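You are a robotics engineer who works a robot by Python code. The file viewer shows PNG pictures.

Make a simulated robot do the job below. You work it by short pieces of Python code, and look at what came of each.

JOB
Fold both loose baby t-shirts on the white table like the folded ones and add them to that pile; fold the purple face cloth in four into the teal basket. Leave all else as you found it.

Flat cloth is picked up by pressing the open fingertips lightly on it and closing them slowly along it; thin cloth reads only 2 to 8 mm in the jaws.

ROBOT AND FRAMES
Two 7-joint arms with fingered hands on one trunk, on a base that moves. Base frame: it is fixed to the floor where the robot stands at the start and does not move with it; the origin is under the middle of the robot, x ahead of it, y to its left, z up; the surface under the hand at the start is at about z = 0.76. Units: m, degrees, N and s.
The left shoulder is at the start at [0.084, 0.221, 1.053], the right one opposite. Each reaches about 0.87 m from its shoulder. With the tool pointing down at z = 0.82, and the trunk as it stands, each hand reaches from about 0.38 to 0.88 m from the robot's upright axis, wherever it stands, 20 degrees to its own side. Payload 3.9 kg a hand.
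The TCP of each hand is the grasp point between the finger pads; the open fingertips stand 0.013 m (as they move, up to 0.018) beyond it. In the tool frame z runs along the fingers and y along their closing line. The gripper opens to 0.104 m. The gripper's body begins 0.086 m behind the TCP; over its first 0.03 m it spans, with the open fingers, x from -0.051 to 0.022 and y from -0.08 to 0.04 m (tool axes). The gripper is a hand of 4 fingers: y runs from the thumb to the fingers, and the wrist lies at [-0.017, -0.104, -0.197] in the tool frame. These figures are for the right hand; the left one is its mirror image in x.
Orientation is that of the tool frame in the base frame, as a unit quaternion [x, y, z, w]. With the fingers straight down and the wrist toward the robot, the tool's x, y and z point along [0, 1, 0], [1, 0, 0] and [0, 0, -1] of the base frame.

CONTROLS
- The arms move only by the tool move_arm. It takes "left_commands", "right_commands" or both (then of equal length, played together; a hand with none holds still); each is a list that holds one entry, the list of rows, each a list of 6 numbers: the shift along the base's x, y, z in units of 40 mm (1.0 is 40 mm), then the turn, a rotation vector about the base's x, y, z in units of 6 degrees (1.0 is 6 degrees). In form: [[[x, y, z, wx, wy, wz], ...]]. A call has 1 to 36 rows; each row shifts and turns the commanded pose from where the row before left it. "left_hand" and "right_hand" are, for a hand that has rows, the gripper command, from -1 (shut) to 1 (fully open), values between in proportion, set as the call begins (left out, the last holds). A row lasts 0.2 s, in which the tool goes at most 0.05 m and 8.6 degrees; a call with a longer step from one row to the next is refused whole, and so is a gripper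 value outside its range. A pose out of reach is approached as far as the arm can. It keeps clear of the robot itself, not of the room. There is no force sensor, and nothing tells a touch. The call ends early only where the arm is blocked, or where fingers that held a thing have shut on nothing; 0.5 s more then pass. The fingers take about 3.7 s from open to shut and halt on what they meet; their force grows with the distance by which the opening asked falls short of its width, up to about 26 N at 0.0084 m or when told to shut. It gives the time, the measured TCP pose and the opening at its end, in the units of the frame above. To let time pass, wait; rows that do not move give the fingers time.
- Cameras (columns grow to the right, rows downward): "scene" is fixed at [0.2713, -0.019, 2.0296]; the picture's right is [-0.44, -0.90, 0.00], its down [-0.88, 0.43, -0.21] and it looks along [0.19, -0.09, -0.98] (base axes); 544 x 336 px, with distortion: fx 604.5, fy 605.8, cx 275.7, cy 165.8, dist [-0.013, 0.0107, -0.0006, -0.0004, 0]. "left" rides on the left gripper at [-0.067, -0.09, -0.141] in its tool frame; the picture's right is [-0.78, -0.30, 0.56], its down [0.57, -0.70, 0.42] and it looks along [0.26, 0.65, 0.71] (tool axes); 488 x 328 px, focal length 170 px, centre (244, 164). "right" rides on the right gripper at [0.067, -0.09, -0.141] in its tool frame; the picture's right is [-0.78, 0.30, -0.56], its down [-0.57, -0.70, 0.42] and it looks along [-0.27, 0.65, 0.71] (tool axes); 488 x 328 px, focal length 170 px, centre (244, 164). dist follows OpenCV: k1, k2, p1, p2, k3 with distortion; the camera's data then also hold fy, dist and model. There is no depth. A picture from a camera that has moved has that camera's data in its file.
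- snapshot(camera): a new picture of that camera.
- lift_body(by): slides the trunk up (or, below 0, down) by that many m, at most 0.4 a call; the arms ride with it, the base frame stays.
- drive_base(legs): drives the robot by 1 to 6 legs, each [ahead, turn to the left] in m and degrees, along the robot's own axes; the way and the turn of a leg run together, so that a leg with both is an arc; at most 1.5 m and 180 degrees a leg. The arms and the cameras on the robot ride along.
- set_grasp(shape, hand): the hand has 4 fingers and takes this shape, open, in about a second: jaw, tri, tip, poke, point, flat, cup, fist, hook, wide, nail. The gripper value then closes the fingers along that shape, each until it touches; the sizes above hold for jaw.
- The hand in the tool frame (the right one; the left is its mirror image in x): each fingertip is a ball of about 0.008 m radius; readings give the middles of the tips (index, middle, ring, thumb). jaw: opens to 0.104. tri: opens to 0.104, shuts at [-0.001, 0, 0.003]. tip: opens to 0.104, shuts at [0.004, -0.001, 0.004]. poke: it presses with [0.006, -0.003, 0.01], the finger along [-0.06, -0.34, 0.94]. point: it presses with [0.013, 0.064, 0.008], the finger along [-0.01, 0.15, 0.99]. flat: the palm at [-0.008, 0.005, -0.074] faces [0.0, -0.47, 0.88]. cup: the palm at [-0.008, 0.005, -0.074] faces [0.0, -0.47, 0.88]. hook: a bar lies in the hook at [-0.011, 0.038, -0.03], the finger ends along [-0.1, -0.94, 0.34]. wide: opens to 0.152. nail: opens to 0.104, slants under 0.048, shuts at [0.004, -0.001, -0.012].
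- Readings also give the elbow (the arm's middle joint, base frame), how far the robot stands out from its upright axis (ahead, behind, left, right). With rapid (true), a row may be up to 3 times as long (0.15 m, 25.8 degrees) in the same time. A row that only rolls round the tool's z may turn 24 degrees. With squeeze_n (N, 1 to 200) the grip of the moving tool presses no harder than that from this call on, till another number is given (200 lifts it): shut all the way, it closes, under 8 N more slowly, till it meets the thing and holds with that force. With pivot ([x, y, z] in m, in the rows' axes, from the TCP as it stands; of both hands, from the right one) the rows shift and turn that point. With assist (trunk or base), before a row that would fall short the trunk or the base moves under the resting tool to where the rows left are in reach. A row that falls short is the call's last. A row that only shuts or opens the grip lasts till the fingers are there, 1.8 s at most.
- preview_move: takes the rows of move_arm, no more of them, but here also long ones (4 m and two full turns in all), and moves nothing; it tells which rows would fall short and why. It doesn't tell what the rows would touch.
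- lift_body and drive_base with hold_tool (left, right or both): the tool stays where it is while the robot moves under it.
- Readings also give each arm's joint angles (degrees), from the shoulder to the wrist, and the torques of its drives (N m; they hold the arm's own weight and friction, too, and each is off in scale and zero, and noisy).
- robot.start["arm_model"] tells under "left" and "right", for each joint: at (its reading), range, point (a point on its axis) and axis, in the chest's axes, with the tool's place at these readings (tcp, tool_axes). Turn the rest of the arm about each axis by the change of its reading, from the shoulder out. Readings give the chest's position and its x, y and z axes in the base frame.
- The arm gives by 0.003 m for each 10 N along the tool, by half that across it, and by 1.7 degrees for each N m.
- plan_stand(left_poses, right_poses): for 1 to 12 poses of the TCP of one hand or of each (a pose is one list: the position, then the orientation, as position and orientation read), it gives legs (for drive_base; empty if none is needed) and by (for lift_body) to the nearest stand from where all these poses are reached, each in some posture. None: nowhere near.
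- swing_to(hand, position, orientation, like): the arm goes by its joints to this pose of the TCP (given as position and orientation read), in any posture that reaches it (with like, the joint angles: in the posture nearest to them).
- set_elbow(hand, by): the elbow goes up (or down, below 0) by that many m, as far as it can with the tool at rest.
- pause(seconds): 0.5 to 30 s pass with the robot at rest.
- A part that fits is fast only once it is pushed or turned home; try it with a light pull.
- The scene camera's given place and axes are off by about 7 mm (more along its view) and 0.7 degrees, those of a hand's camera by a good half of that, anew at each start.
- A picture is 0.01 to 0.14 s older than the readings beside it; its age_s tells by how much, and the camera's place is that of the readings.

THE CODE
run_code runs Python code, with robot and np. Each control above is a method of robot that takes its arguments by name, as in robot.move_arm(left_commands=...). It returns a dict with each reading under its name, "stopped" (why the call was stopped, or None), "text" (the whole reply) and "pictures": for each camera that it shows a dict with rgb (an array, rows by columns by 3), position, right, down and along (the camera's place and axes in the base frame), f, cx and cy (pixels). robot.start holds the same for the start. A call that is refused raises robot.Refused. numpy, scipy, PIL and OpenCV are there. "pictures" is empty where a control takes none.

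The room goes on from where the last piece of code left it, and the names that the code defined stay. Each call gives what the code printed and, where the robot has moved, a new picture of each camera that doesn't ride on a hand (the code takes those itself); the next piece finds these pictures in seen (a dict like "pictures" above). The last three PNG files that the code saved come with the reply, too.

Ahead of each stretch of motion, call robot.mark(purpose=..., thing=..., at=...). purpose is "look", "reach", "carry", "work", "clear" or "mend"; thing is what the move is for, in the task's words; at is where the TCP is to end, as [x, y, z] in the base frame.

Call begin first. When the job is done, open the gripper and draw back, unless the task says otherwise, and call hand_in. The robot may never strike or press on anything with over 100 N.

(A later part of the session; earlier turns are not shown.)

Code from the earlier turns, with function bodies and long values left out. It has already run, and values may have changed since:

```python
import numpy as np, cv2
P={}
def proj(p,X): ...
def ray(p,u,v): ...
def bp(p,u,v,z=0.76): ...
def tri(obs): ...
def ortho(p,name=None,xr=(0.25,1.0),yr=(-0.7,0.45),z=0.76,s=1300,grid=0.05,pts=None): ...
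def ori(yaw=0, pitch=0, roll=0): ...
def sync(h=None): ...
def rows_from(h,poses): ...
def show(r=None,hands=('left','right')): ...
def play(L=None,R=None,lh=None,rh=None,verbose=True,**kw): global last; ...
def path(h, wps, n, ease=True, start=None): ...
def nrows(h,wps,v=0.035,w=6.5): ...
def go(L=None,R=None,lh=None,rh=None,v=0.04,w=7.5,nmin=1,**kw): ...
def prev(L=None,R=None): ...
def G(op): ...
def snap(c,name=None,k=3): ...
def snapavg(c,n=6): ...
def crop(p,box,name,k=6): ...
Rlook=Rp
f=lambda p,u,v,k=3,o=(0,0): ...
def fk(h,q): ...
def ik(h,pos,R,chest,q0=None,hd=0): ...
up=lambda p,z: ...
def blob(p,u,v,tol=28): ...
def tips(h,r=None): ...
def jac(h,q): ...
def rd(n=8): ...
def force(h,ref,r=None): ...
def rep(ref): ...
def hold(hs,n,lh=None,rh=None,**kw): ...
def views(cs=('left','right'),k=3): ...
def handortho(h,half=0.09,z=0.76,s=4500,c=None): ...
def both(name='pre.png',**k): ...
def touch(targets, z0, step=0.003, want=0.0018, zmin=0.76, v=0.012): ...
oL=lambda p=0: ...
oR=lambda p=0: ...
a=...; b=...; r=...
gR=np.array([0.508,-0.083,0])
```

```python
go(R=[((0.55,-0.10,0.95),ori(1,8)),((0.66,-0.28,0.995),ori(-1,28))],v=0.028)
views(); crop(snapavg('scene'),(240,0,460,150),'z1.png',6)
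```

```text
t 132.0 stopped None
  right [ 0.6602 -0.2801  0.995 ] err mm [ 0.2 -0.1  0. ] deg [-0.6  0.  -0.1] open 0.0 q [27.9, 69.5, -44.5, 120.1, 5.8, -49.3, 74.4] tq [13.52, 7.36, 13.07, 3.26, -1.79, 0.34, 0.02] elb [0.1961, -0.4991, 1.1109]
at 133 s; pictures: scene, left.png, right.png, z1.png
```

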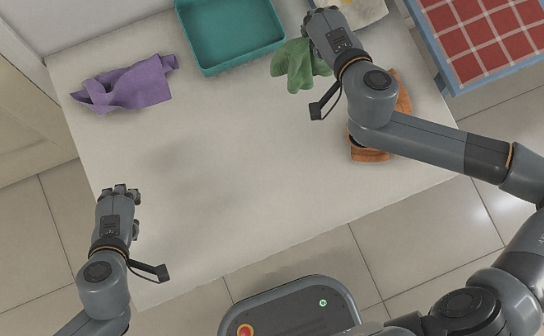

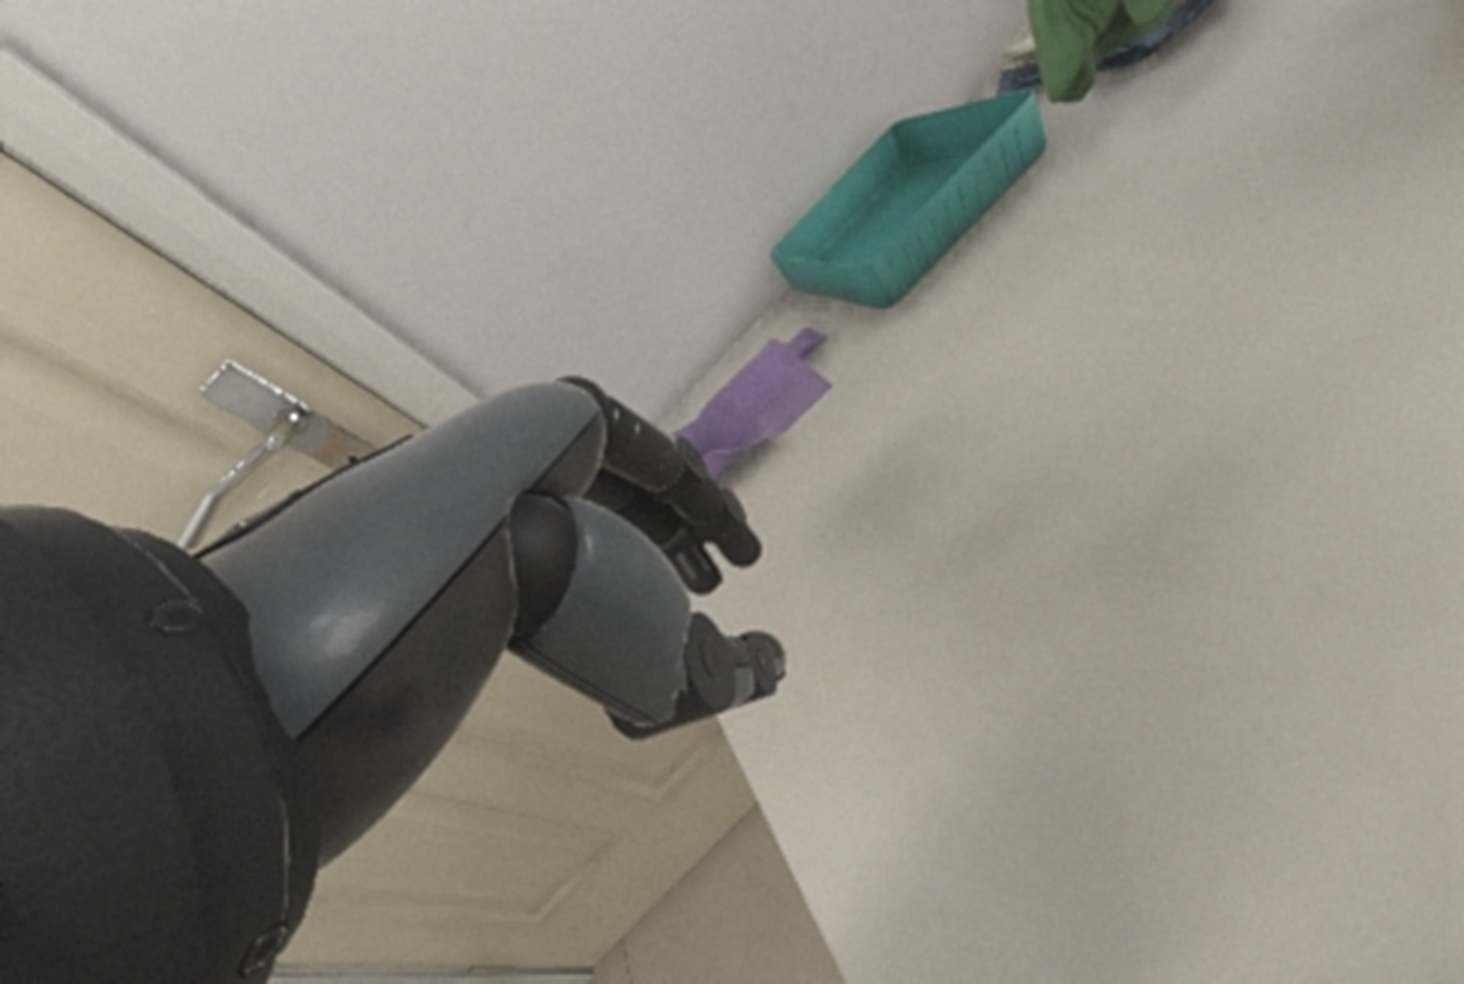

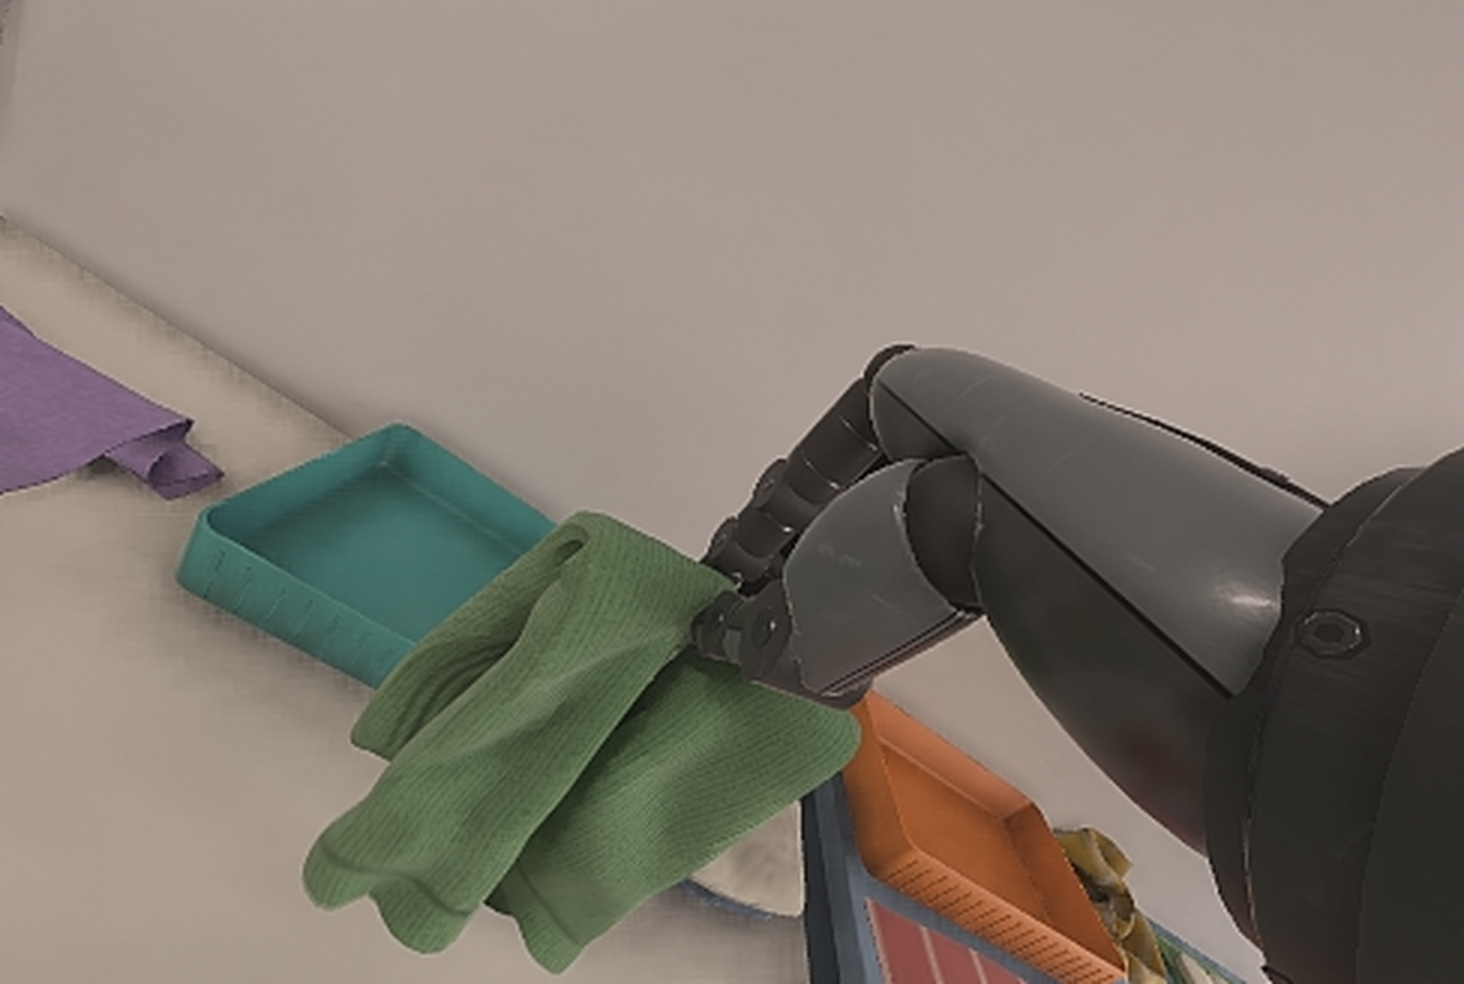

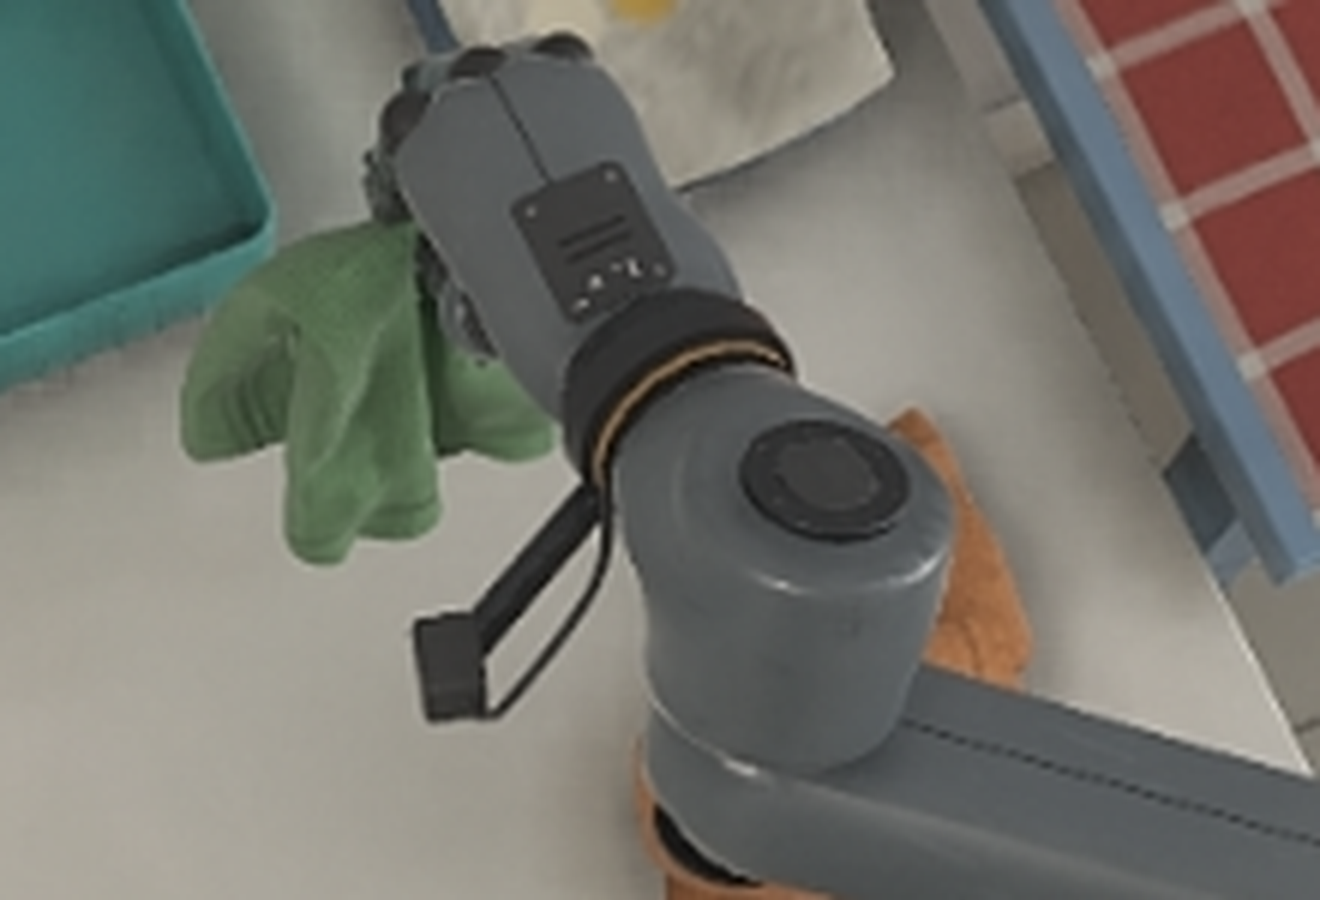

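```python
Rw=[((0.79,-0.42,1.0),ori(-2,45)),((0.888,-0.438,0.992),ori(-2,58))]
W=[((0.893,-0.438,0.955),ori(-2,58)),((0.845,-0.438,0.935),ori(-2,58)),((0.78,-0.438,0.885),ori(-2,58)),((0.73,-0.438,0.835),ori(-2,55))]
r=prev(R=path('right',Rw+W,30))
if 'every row is in reach' in r['text']:
    go(R=Rw,v=0.028); views(('right',)); crop(snapavg('scene'),(240,0,460,150),'z1.png',6)
```

```text
every row is in reach
right fingertips at the last pose, as now bent (base frame): [[0.732, -0.431, 0.834], [0.732, -0.449, 0.833], [0.73, -0.467, 0.836], [0.723, -0.439, 0.821]]
t 137.1 stopped None
  right [ 0.8877 -0.4381  0.9919] err mm [-0.3 -0.1 -0.1] deg [-0.2 -0.1 -0.1] open 0.0 q [49.5, 18.7, 7.2, 29.8, -25.7, 17.7, 38.0] tq [21.08, 7.32, 1.62, 10.27, -0.42, 1.14, 0.01] elb [0.3482, -0.3171, 1.0508]
at 138 s; pictures: scene, right.png, z1.png
```

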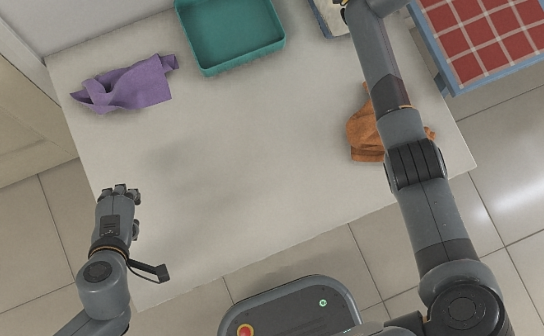

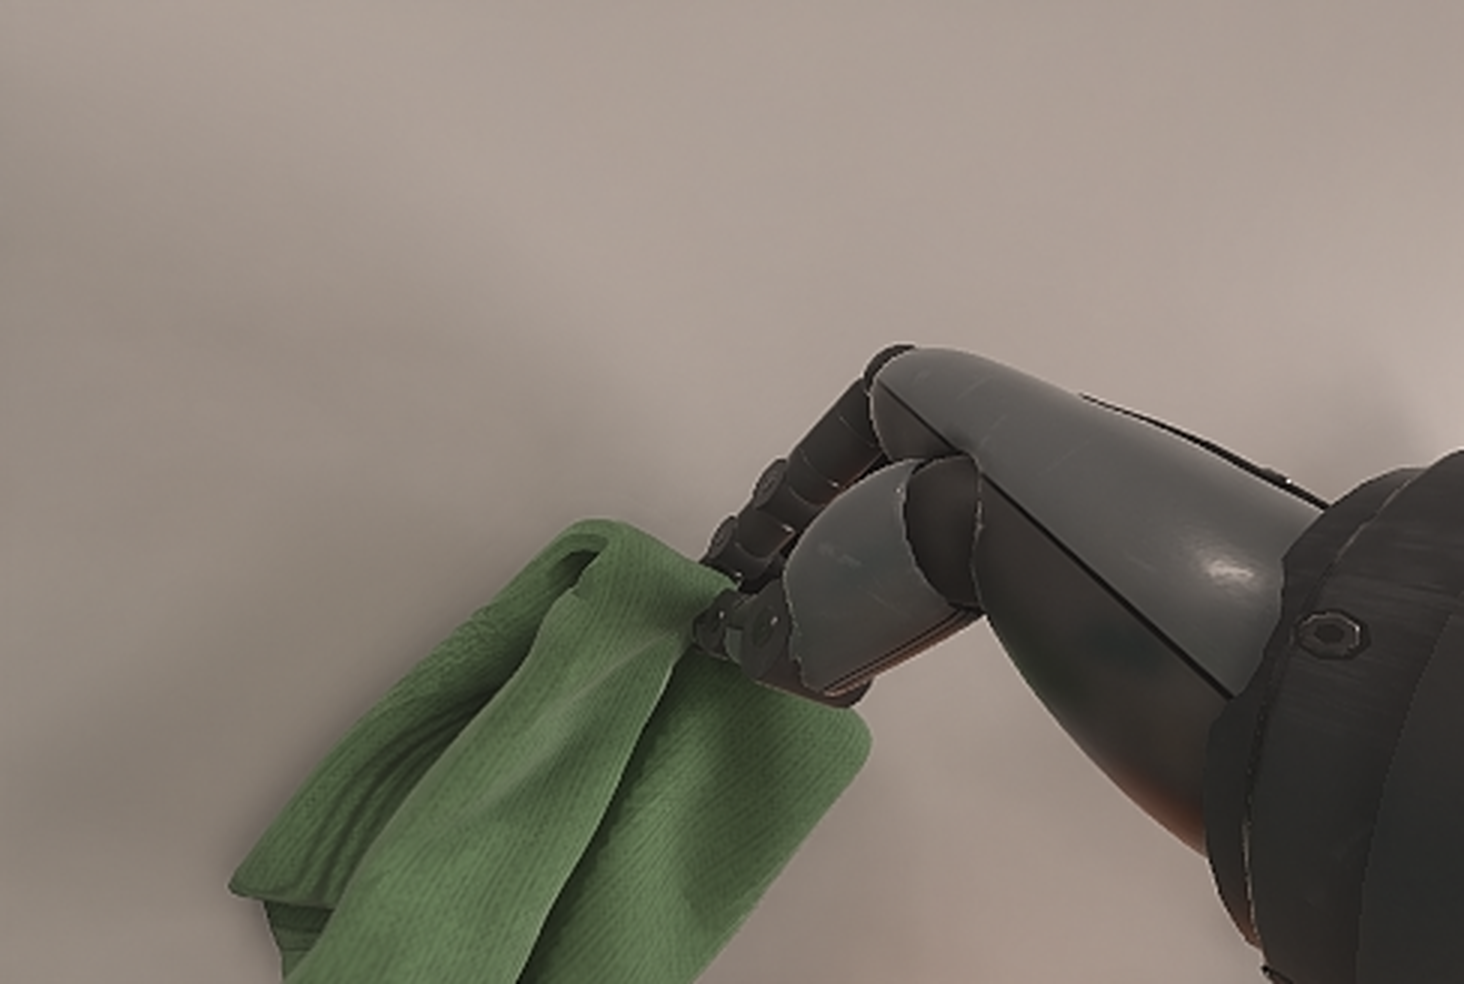

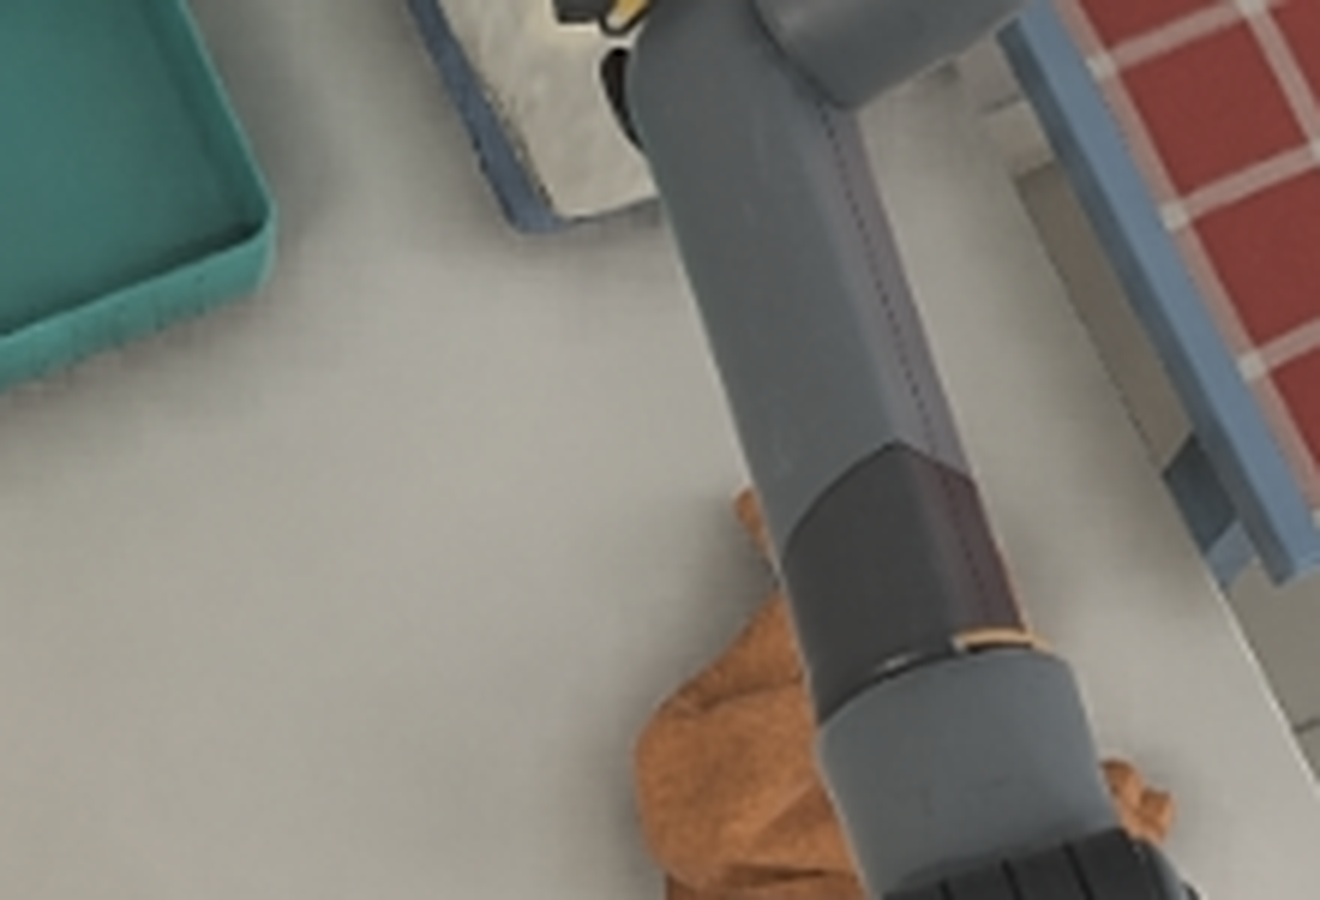

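```python
robot.mark(purpose='look',thing='pile (watch the green t-shirt land)',at=[0.68,-0.12,0.91])
Lw=[((0.68,-0.12,0.91),ori(-42,10))]
r=prev(L=path('left',Lw,10))
if 'every row is in reach' in r['text']:
    go(L=Lw); p=snapavg('left'); crop(p,(200,0,440,180),'left.png',6)
```

```text
every row is in reach
left fingertips at the last pose, as now bent (base frame): [[0.689, -0.14, 0.911], [0.703, -0.125, 0.911], [0.716, -0.11, 0.915], [0.665, -0.106, 0.904]]
t 140.4 stopped None
  left [ 0.6803 -0.1207  0.9103] err mm [ 0.3 -0.7  0.3] deg [-0.1 -0.1  0.1] open 0.0247 q [67.7, 40.0, -80.7, 95.2, 37.4, -40.2, 54.6] tq [16.52, 4.33, 8.86, 0.52, -1.11, 0.4, -0.02] elb [0.426, 0.2898, 1.1389]
at 141 s; pictures: scene, left.png
```

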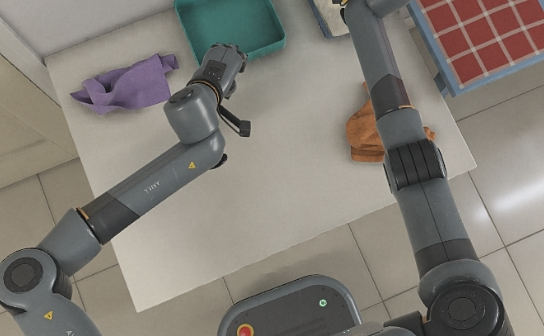

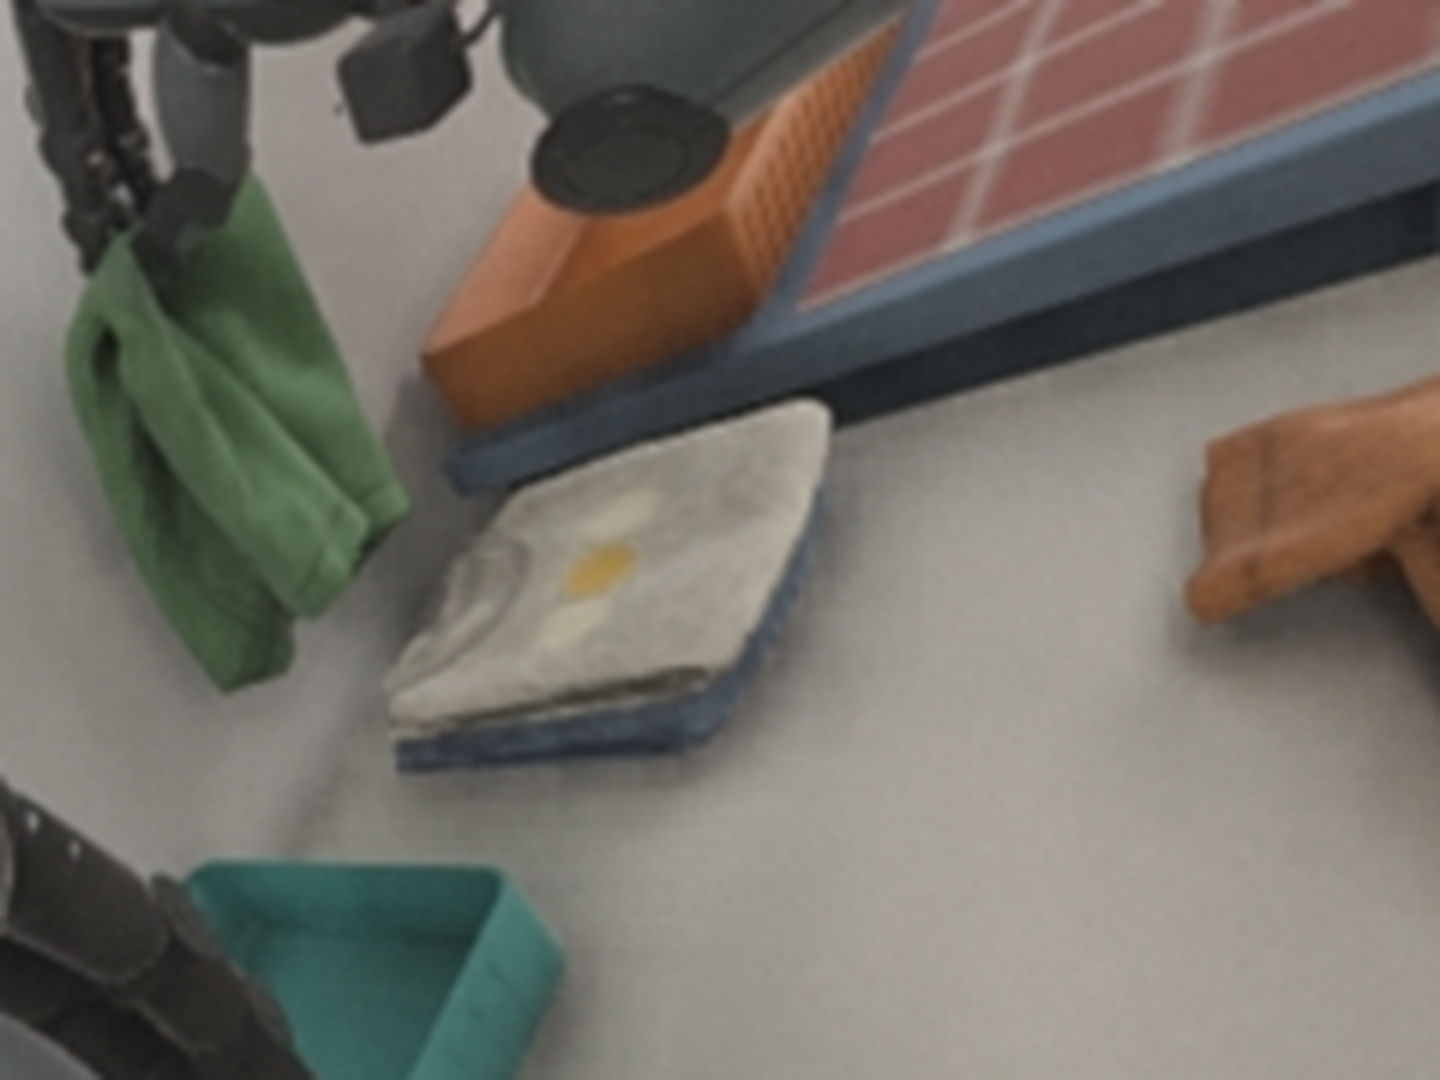

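```python
a=P['left']; b=P['right']
fl=lambda u,v:f(a,u,v,6,(200,0))
print('collar-half left corner',tri([fl(225,690),f(b,230,888)]))
print('pile far-left',tri([fl(392,715),f(Rlook,455,318)]))
print('pile yellow',tri([fl(602,570),f(Rlook,605,405)]))
print('pile near-left',tri([fl(735,668),f(Rlook,556,523)]))
print('pile near-right',tri([fl(825,405),f(Rlook,722,470)]))
for nm,(u,v),y in [('hemL',(315,615),-0.40),('hem mid',(368,520),-0.44),('hemR',(410,505),-0.49),('collar tip',(290,665),-0.40)]:
    _,uu,vv=fl(u,v); d=ray(a,uu,vv); print(nm,np.round(a['position']+d*(y-a['position'][1])/d[1],3))
```

```text
collar-half left corner (array([ 0.9359423 , -0.36076989,  0.82983733]), [array([2.7, 0.6]), array([  4.4, -10.1])])
pile far-left (array([ 0.86240585, -0.36958039,  0.79455209]), [array([ 1.9, -0.5]), array([-2.3, -2.4])])
pile yellow (array([ 0.7885809 , -0.44358708,  0.79078498]), [array([ 1.8, -1. ]), array([-1.8, -1.5])])
pile near-left (array([ 0.7174164 , -0.37901095,  0.78257962]), [array([ 1.4, -0.7]), array([-1.3, -1. ])])
pile near-right (array([ 0.71751338, -0.51173342,  0.79259225]), [array([ 2.2, -1.8]), array([-1.9, -1.2])])
hemL [ 0.906 -0.4    0.835]
hem mid [ 0.885 -0.44   0.848]
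hemR [ 0.904 -0.49   0.822]
collar tip [ 0.944 -0.4    0.811]
at 141 s; pictures: none, as the robot has not moved
```

```python
robot.mark(purpose='carry',thing='folded green t-shirt (onto the pile)',at=[0.725,-0.438,0.829])
W=[((0.882,-0.438,0.948),ori(-2,58)),((0.84,-0.438,0.928),ori(-2,56)),((0.788,-0.438,0.888),ori(-2,52))]
go(R=W,v=0.016); p=snapavg('left'); crop(p,(200,0,440,180),'left.png',6); views(('right',))
```

```text
t 144.0 stopped None
  right [ 0.7884 -0.4375  0.8877] err mm [ 0.4  0.5 -0.3] deg [-0.2 -0.2 -0.2] open 0.0 q [23.9, 18.8, 2.3, 56.0, -29.7, 11.8, 46.7] tq [16.9, 7.37, 3.37, 9.29, -0.39, 1.07, 0.04] elb [0.244, -0.333, 0.9611]
at 144 s; pictures: scene, left.png, right.png
```

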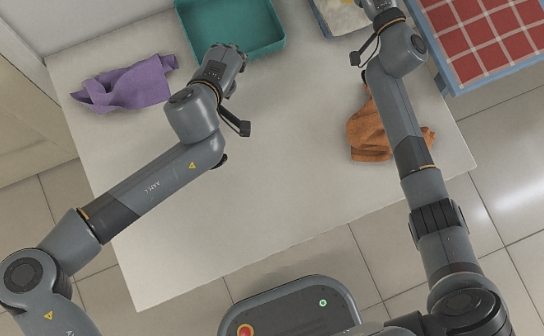

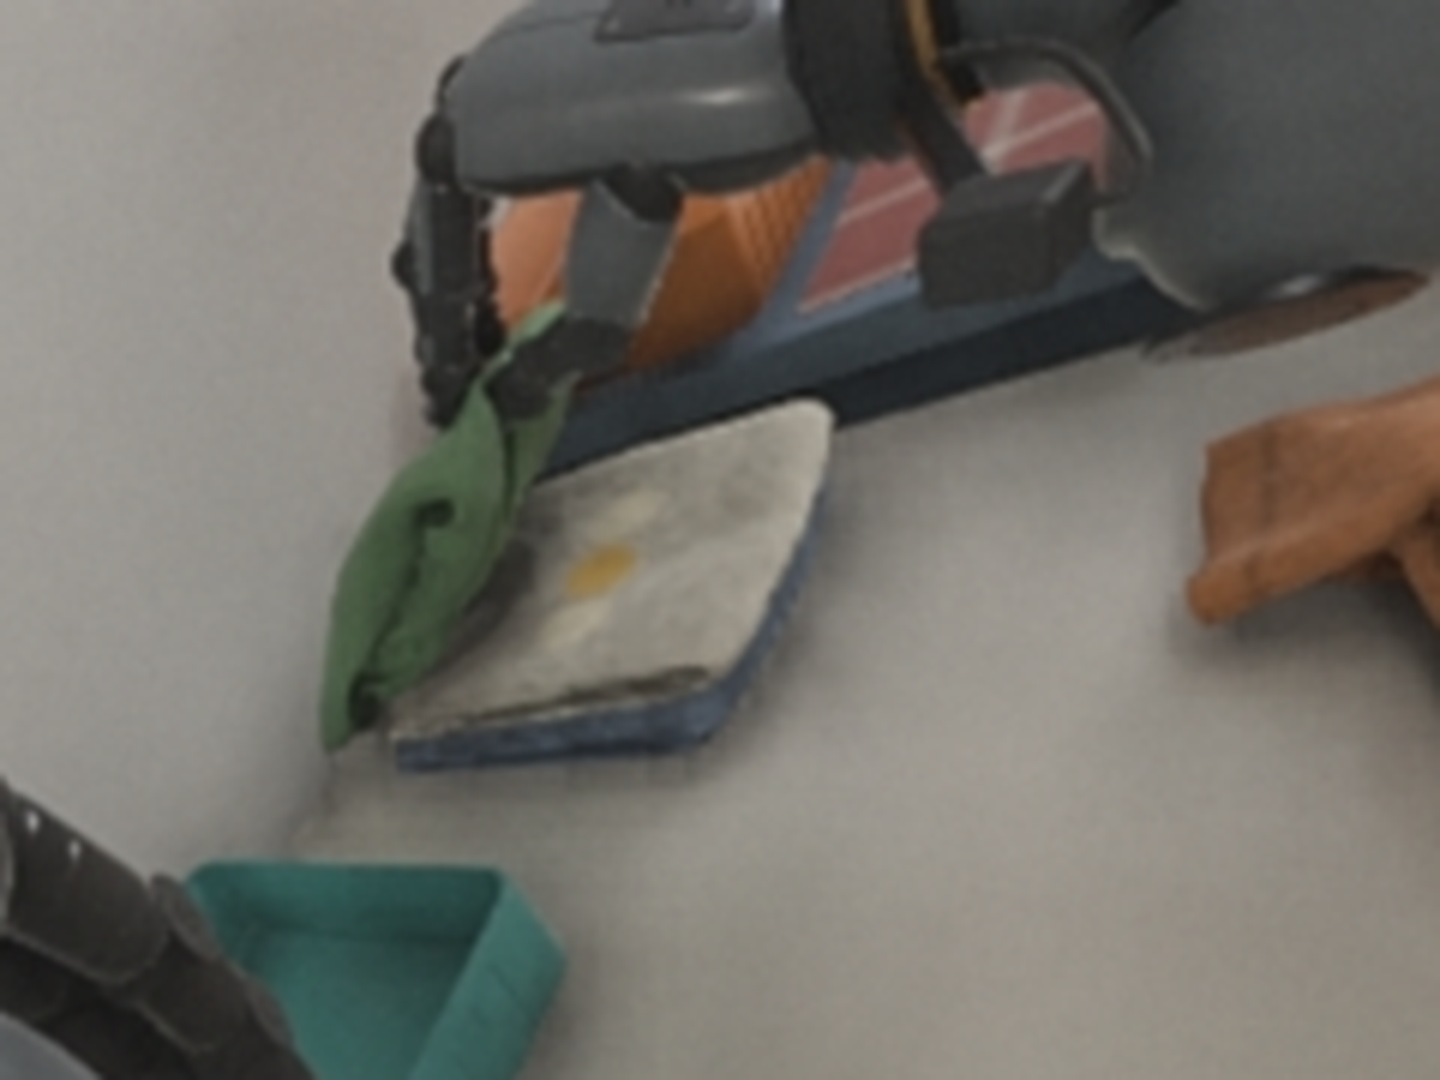

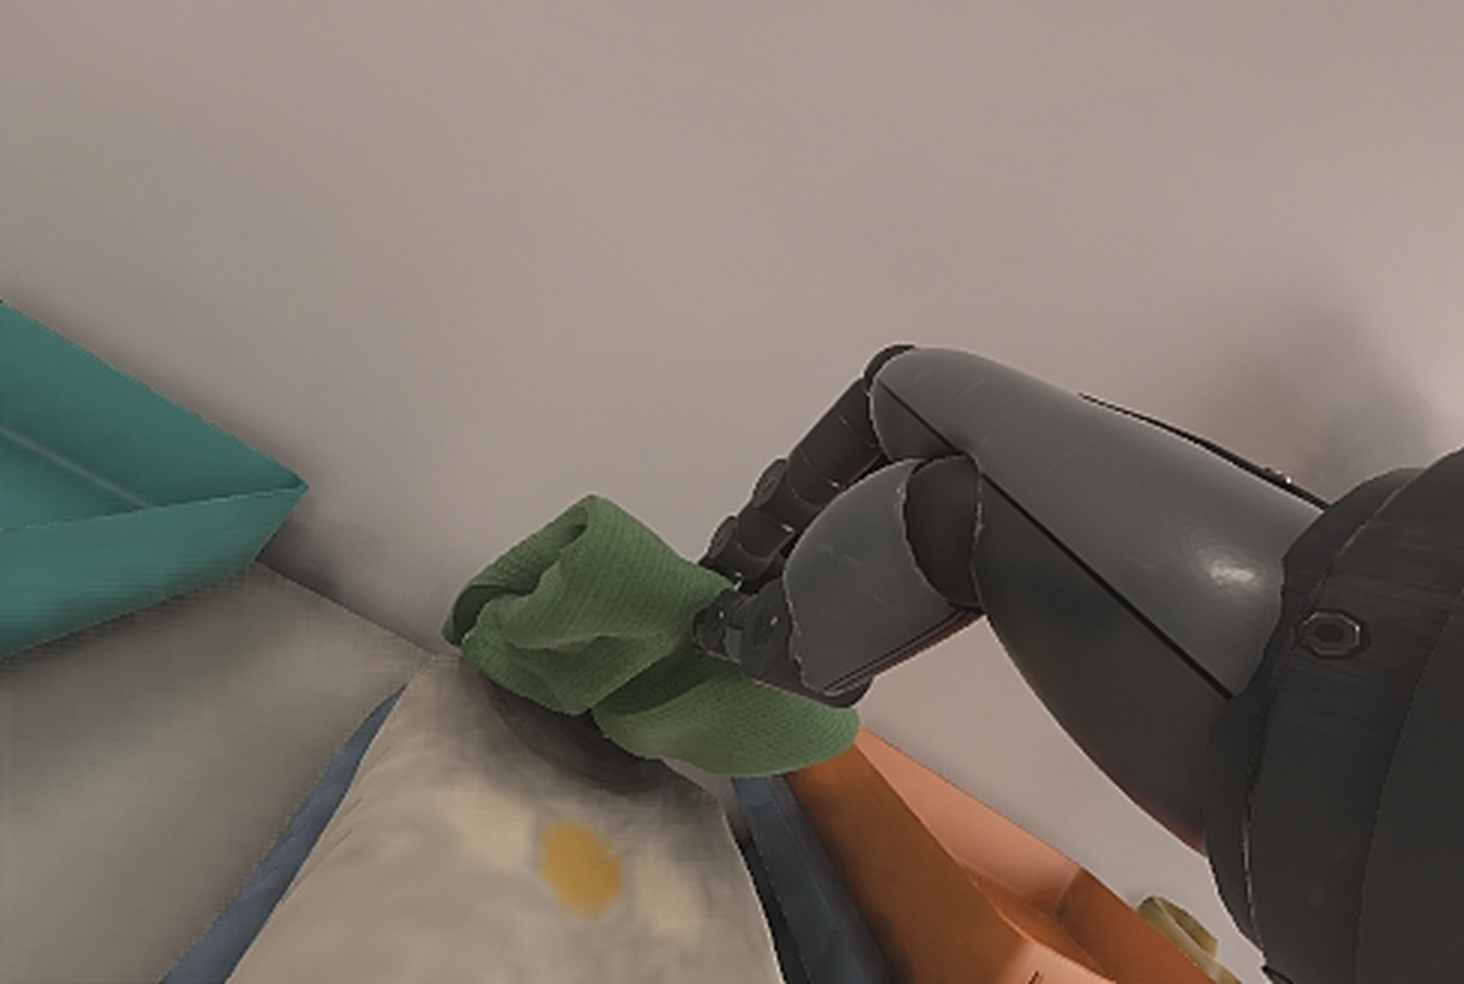

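```python
W=[((0.752,-0.438,0.857),ori(-2,44)),((0.727,-0.438,0.833),ori(-2,38))]
go(R=W,v=0.014); p=snapavg('left'); crop(p,(200,0,440,180),'left.png',6); views(('right',)); crop(snapavg('scene'),(270,0,430,110),'z1.png',8)
```

```text
t 146.2 stopped None
  right [ 0.7269 -0.4386  0.8322] err mm [-0.1 -0.6 -0.8] deg [-0.4  0.2  0.2] open 0.0 q [14.0, 36.5, -18.4, 69.1, -24.7, -2.5, 65.3] tq [13.5, 7.97, 9.07, 7.29, -0.53, 0.75, 0.0] elb [0.184, -0.4049, 0.975]
at 146 s; pictures: scene, left.png, right.png, z1.png
```

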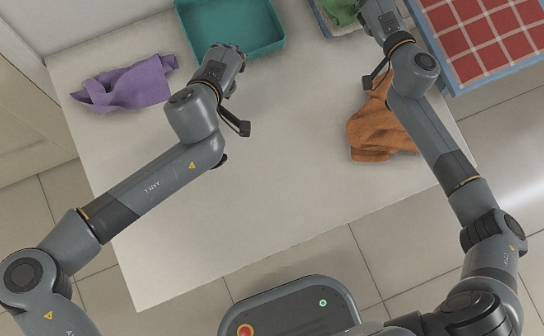

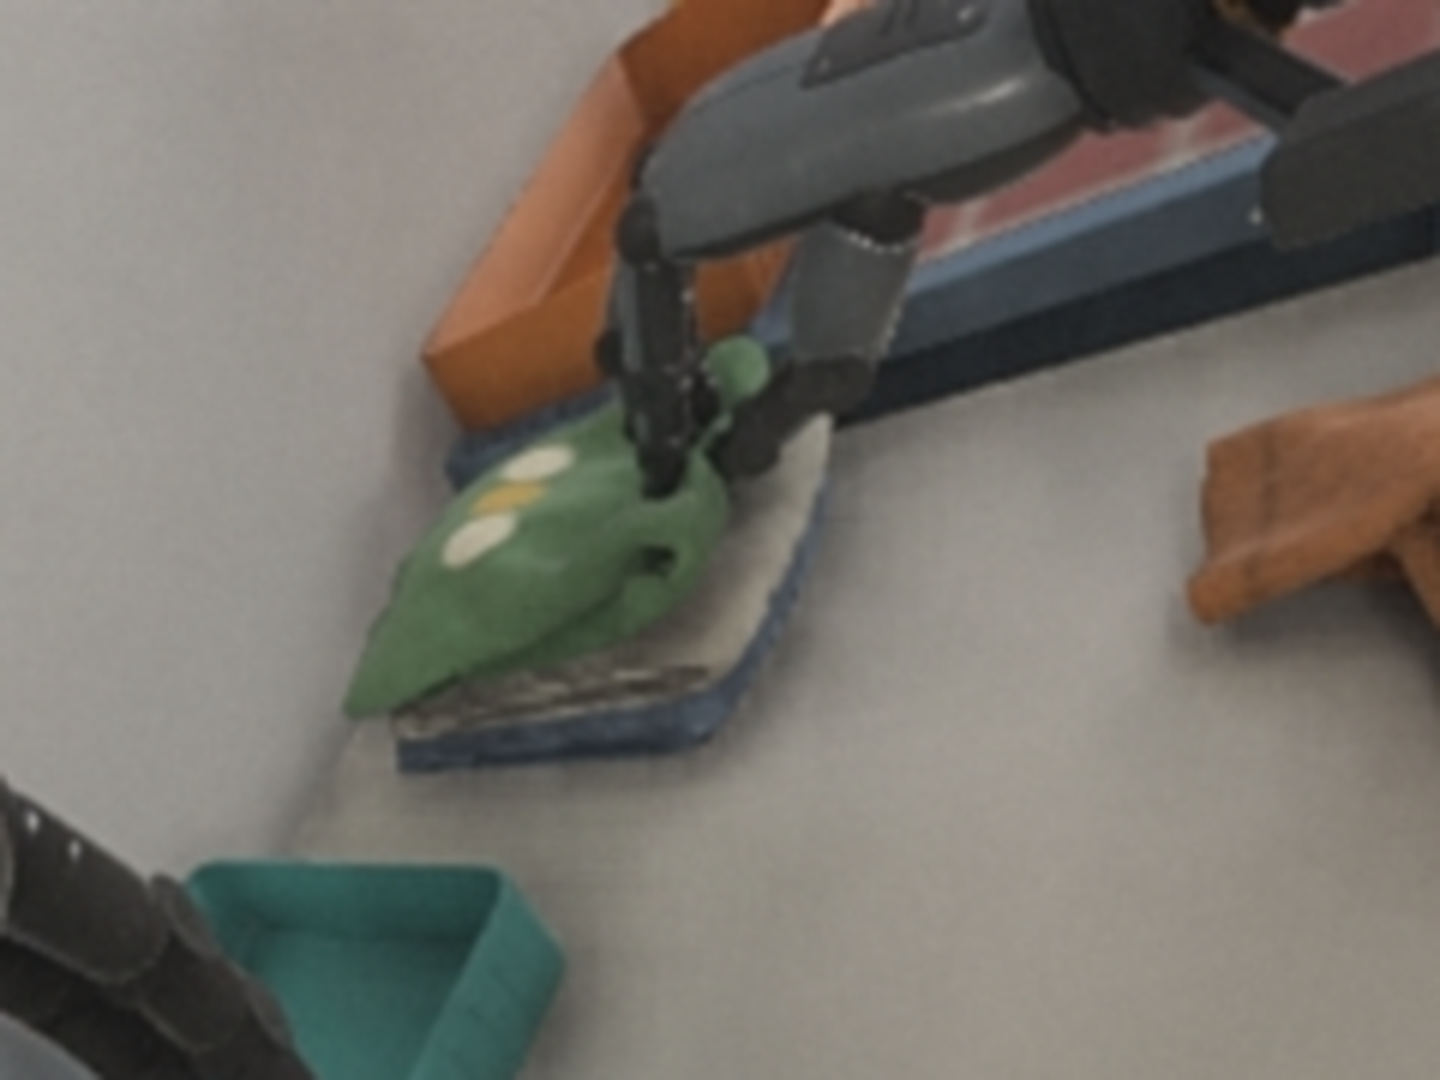

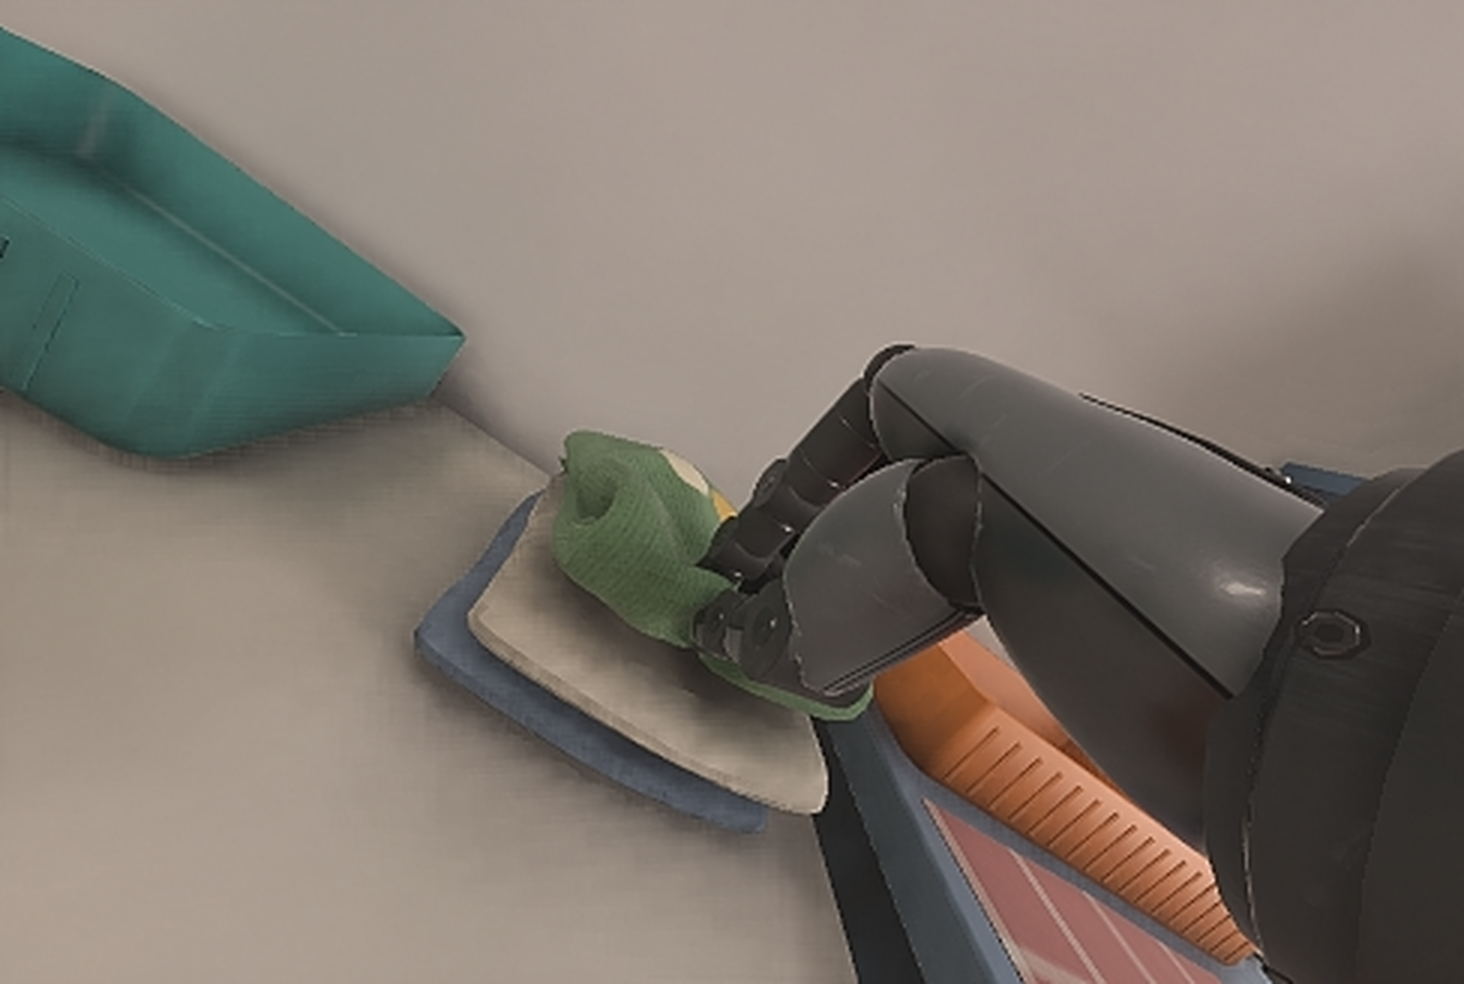

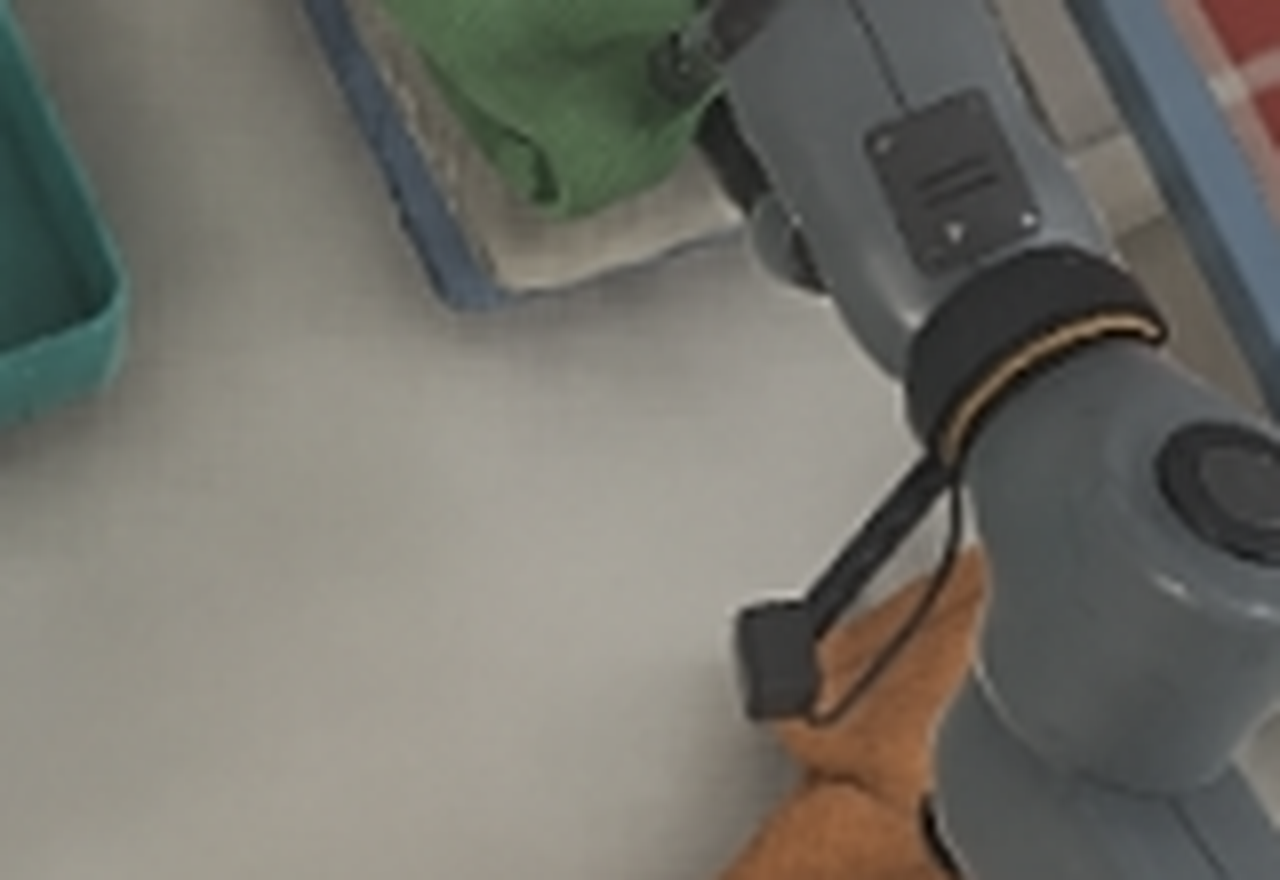

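```python
go(R=[((0.717,-0.434,0.824),ori(-2,36))],v=0.008,verbose=False)
robot.mark(purpose='clear',thing='folded green t-shirt',at=[0.62,-0.40,0.92])
hold('r',1,None,G(0.03),verbose=False)
go(R=[((0.692,-0.434,0.832),ori(-2,34)),((0.665,-0.43,0.875),ori(-8,20)),((0.64,-0.43,0.93),ori(-25,4))],v=0.03)
p=snapavg('left'); crop(p,(200,0,440,180),'left.png',6); views(('right',)); ortho(P['right'],'o_r.png',xr=(0.6,1.0),yr=(-0.65,-0.2),z=0.815,s=2400)
```

```text
t 150.2 stopped None
  right [ 0.6403 -0.4302  0.9303] err mm [ 0.3 -0.2  0.3] deg [-0.1  0.  -0. ] open 0.0293 q [34.3, 77.2, -47.5, 108.2, 38.3, -60.2, 71.3] tq [14.32, 10.16, 13.75, 1.17, -1.69, 0.33, 0.0] elb [0.1962, -0.5111, 1.1529]
at 150 s; pictures: scene, left.png, right.png, o_r.png
```

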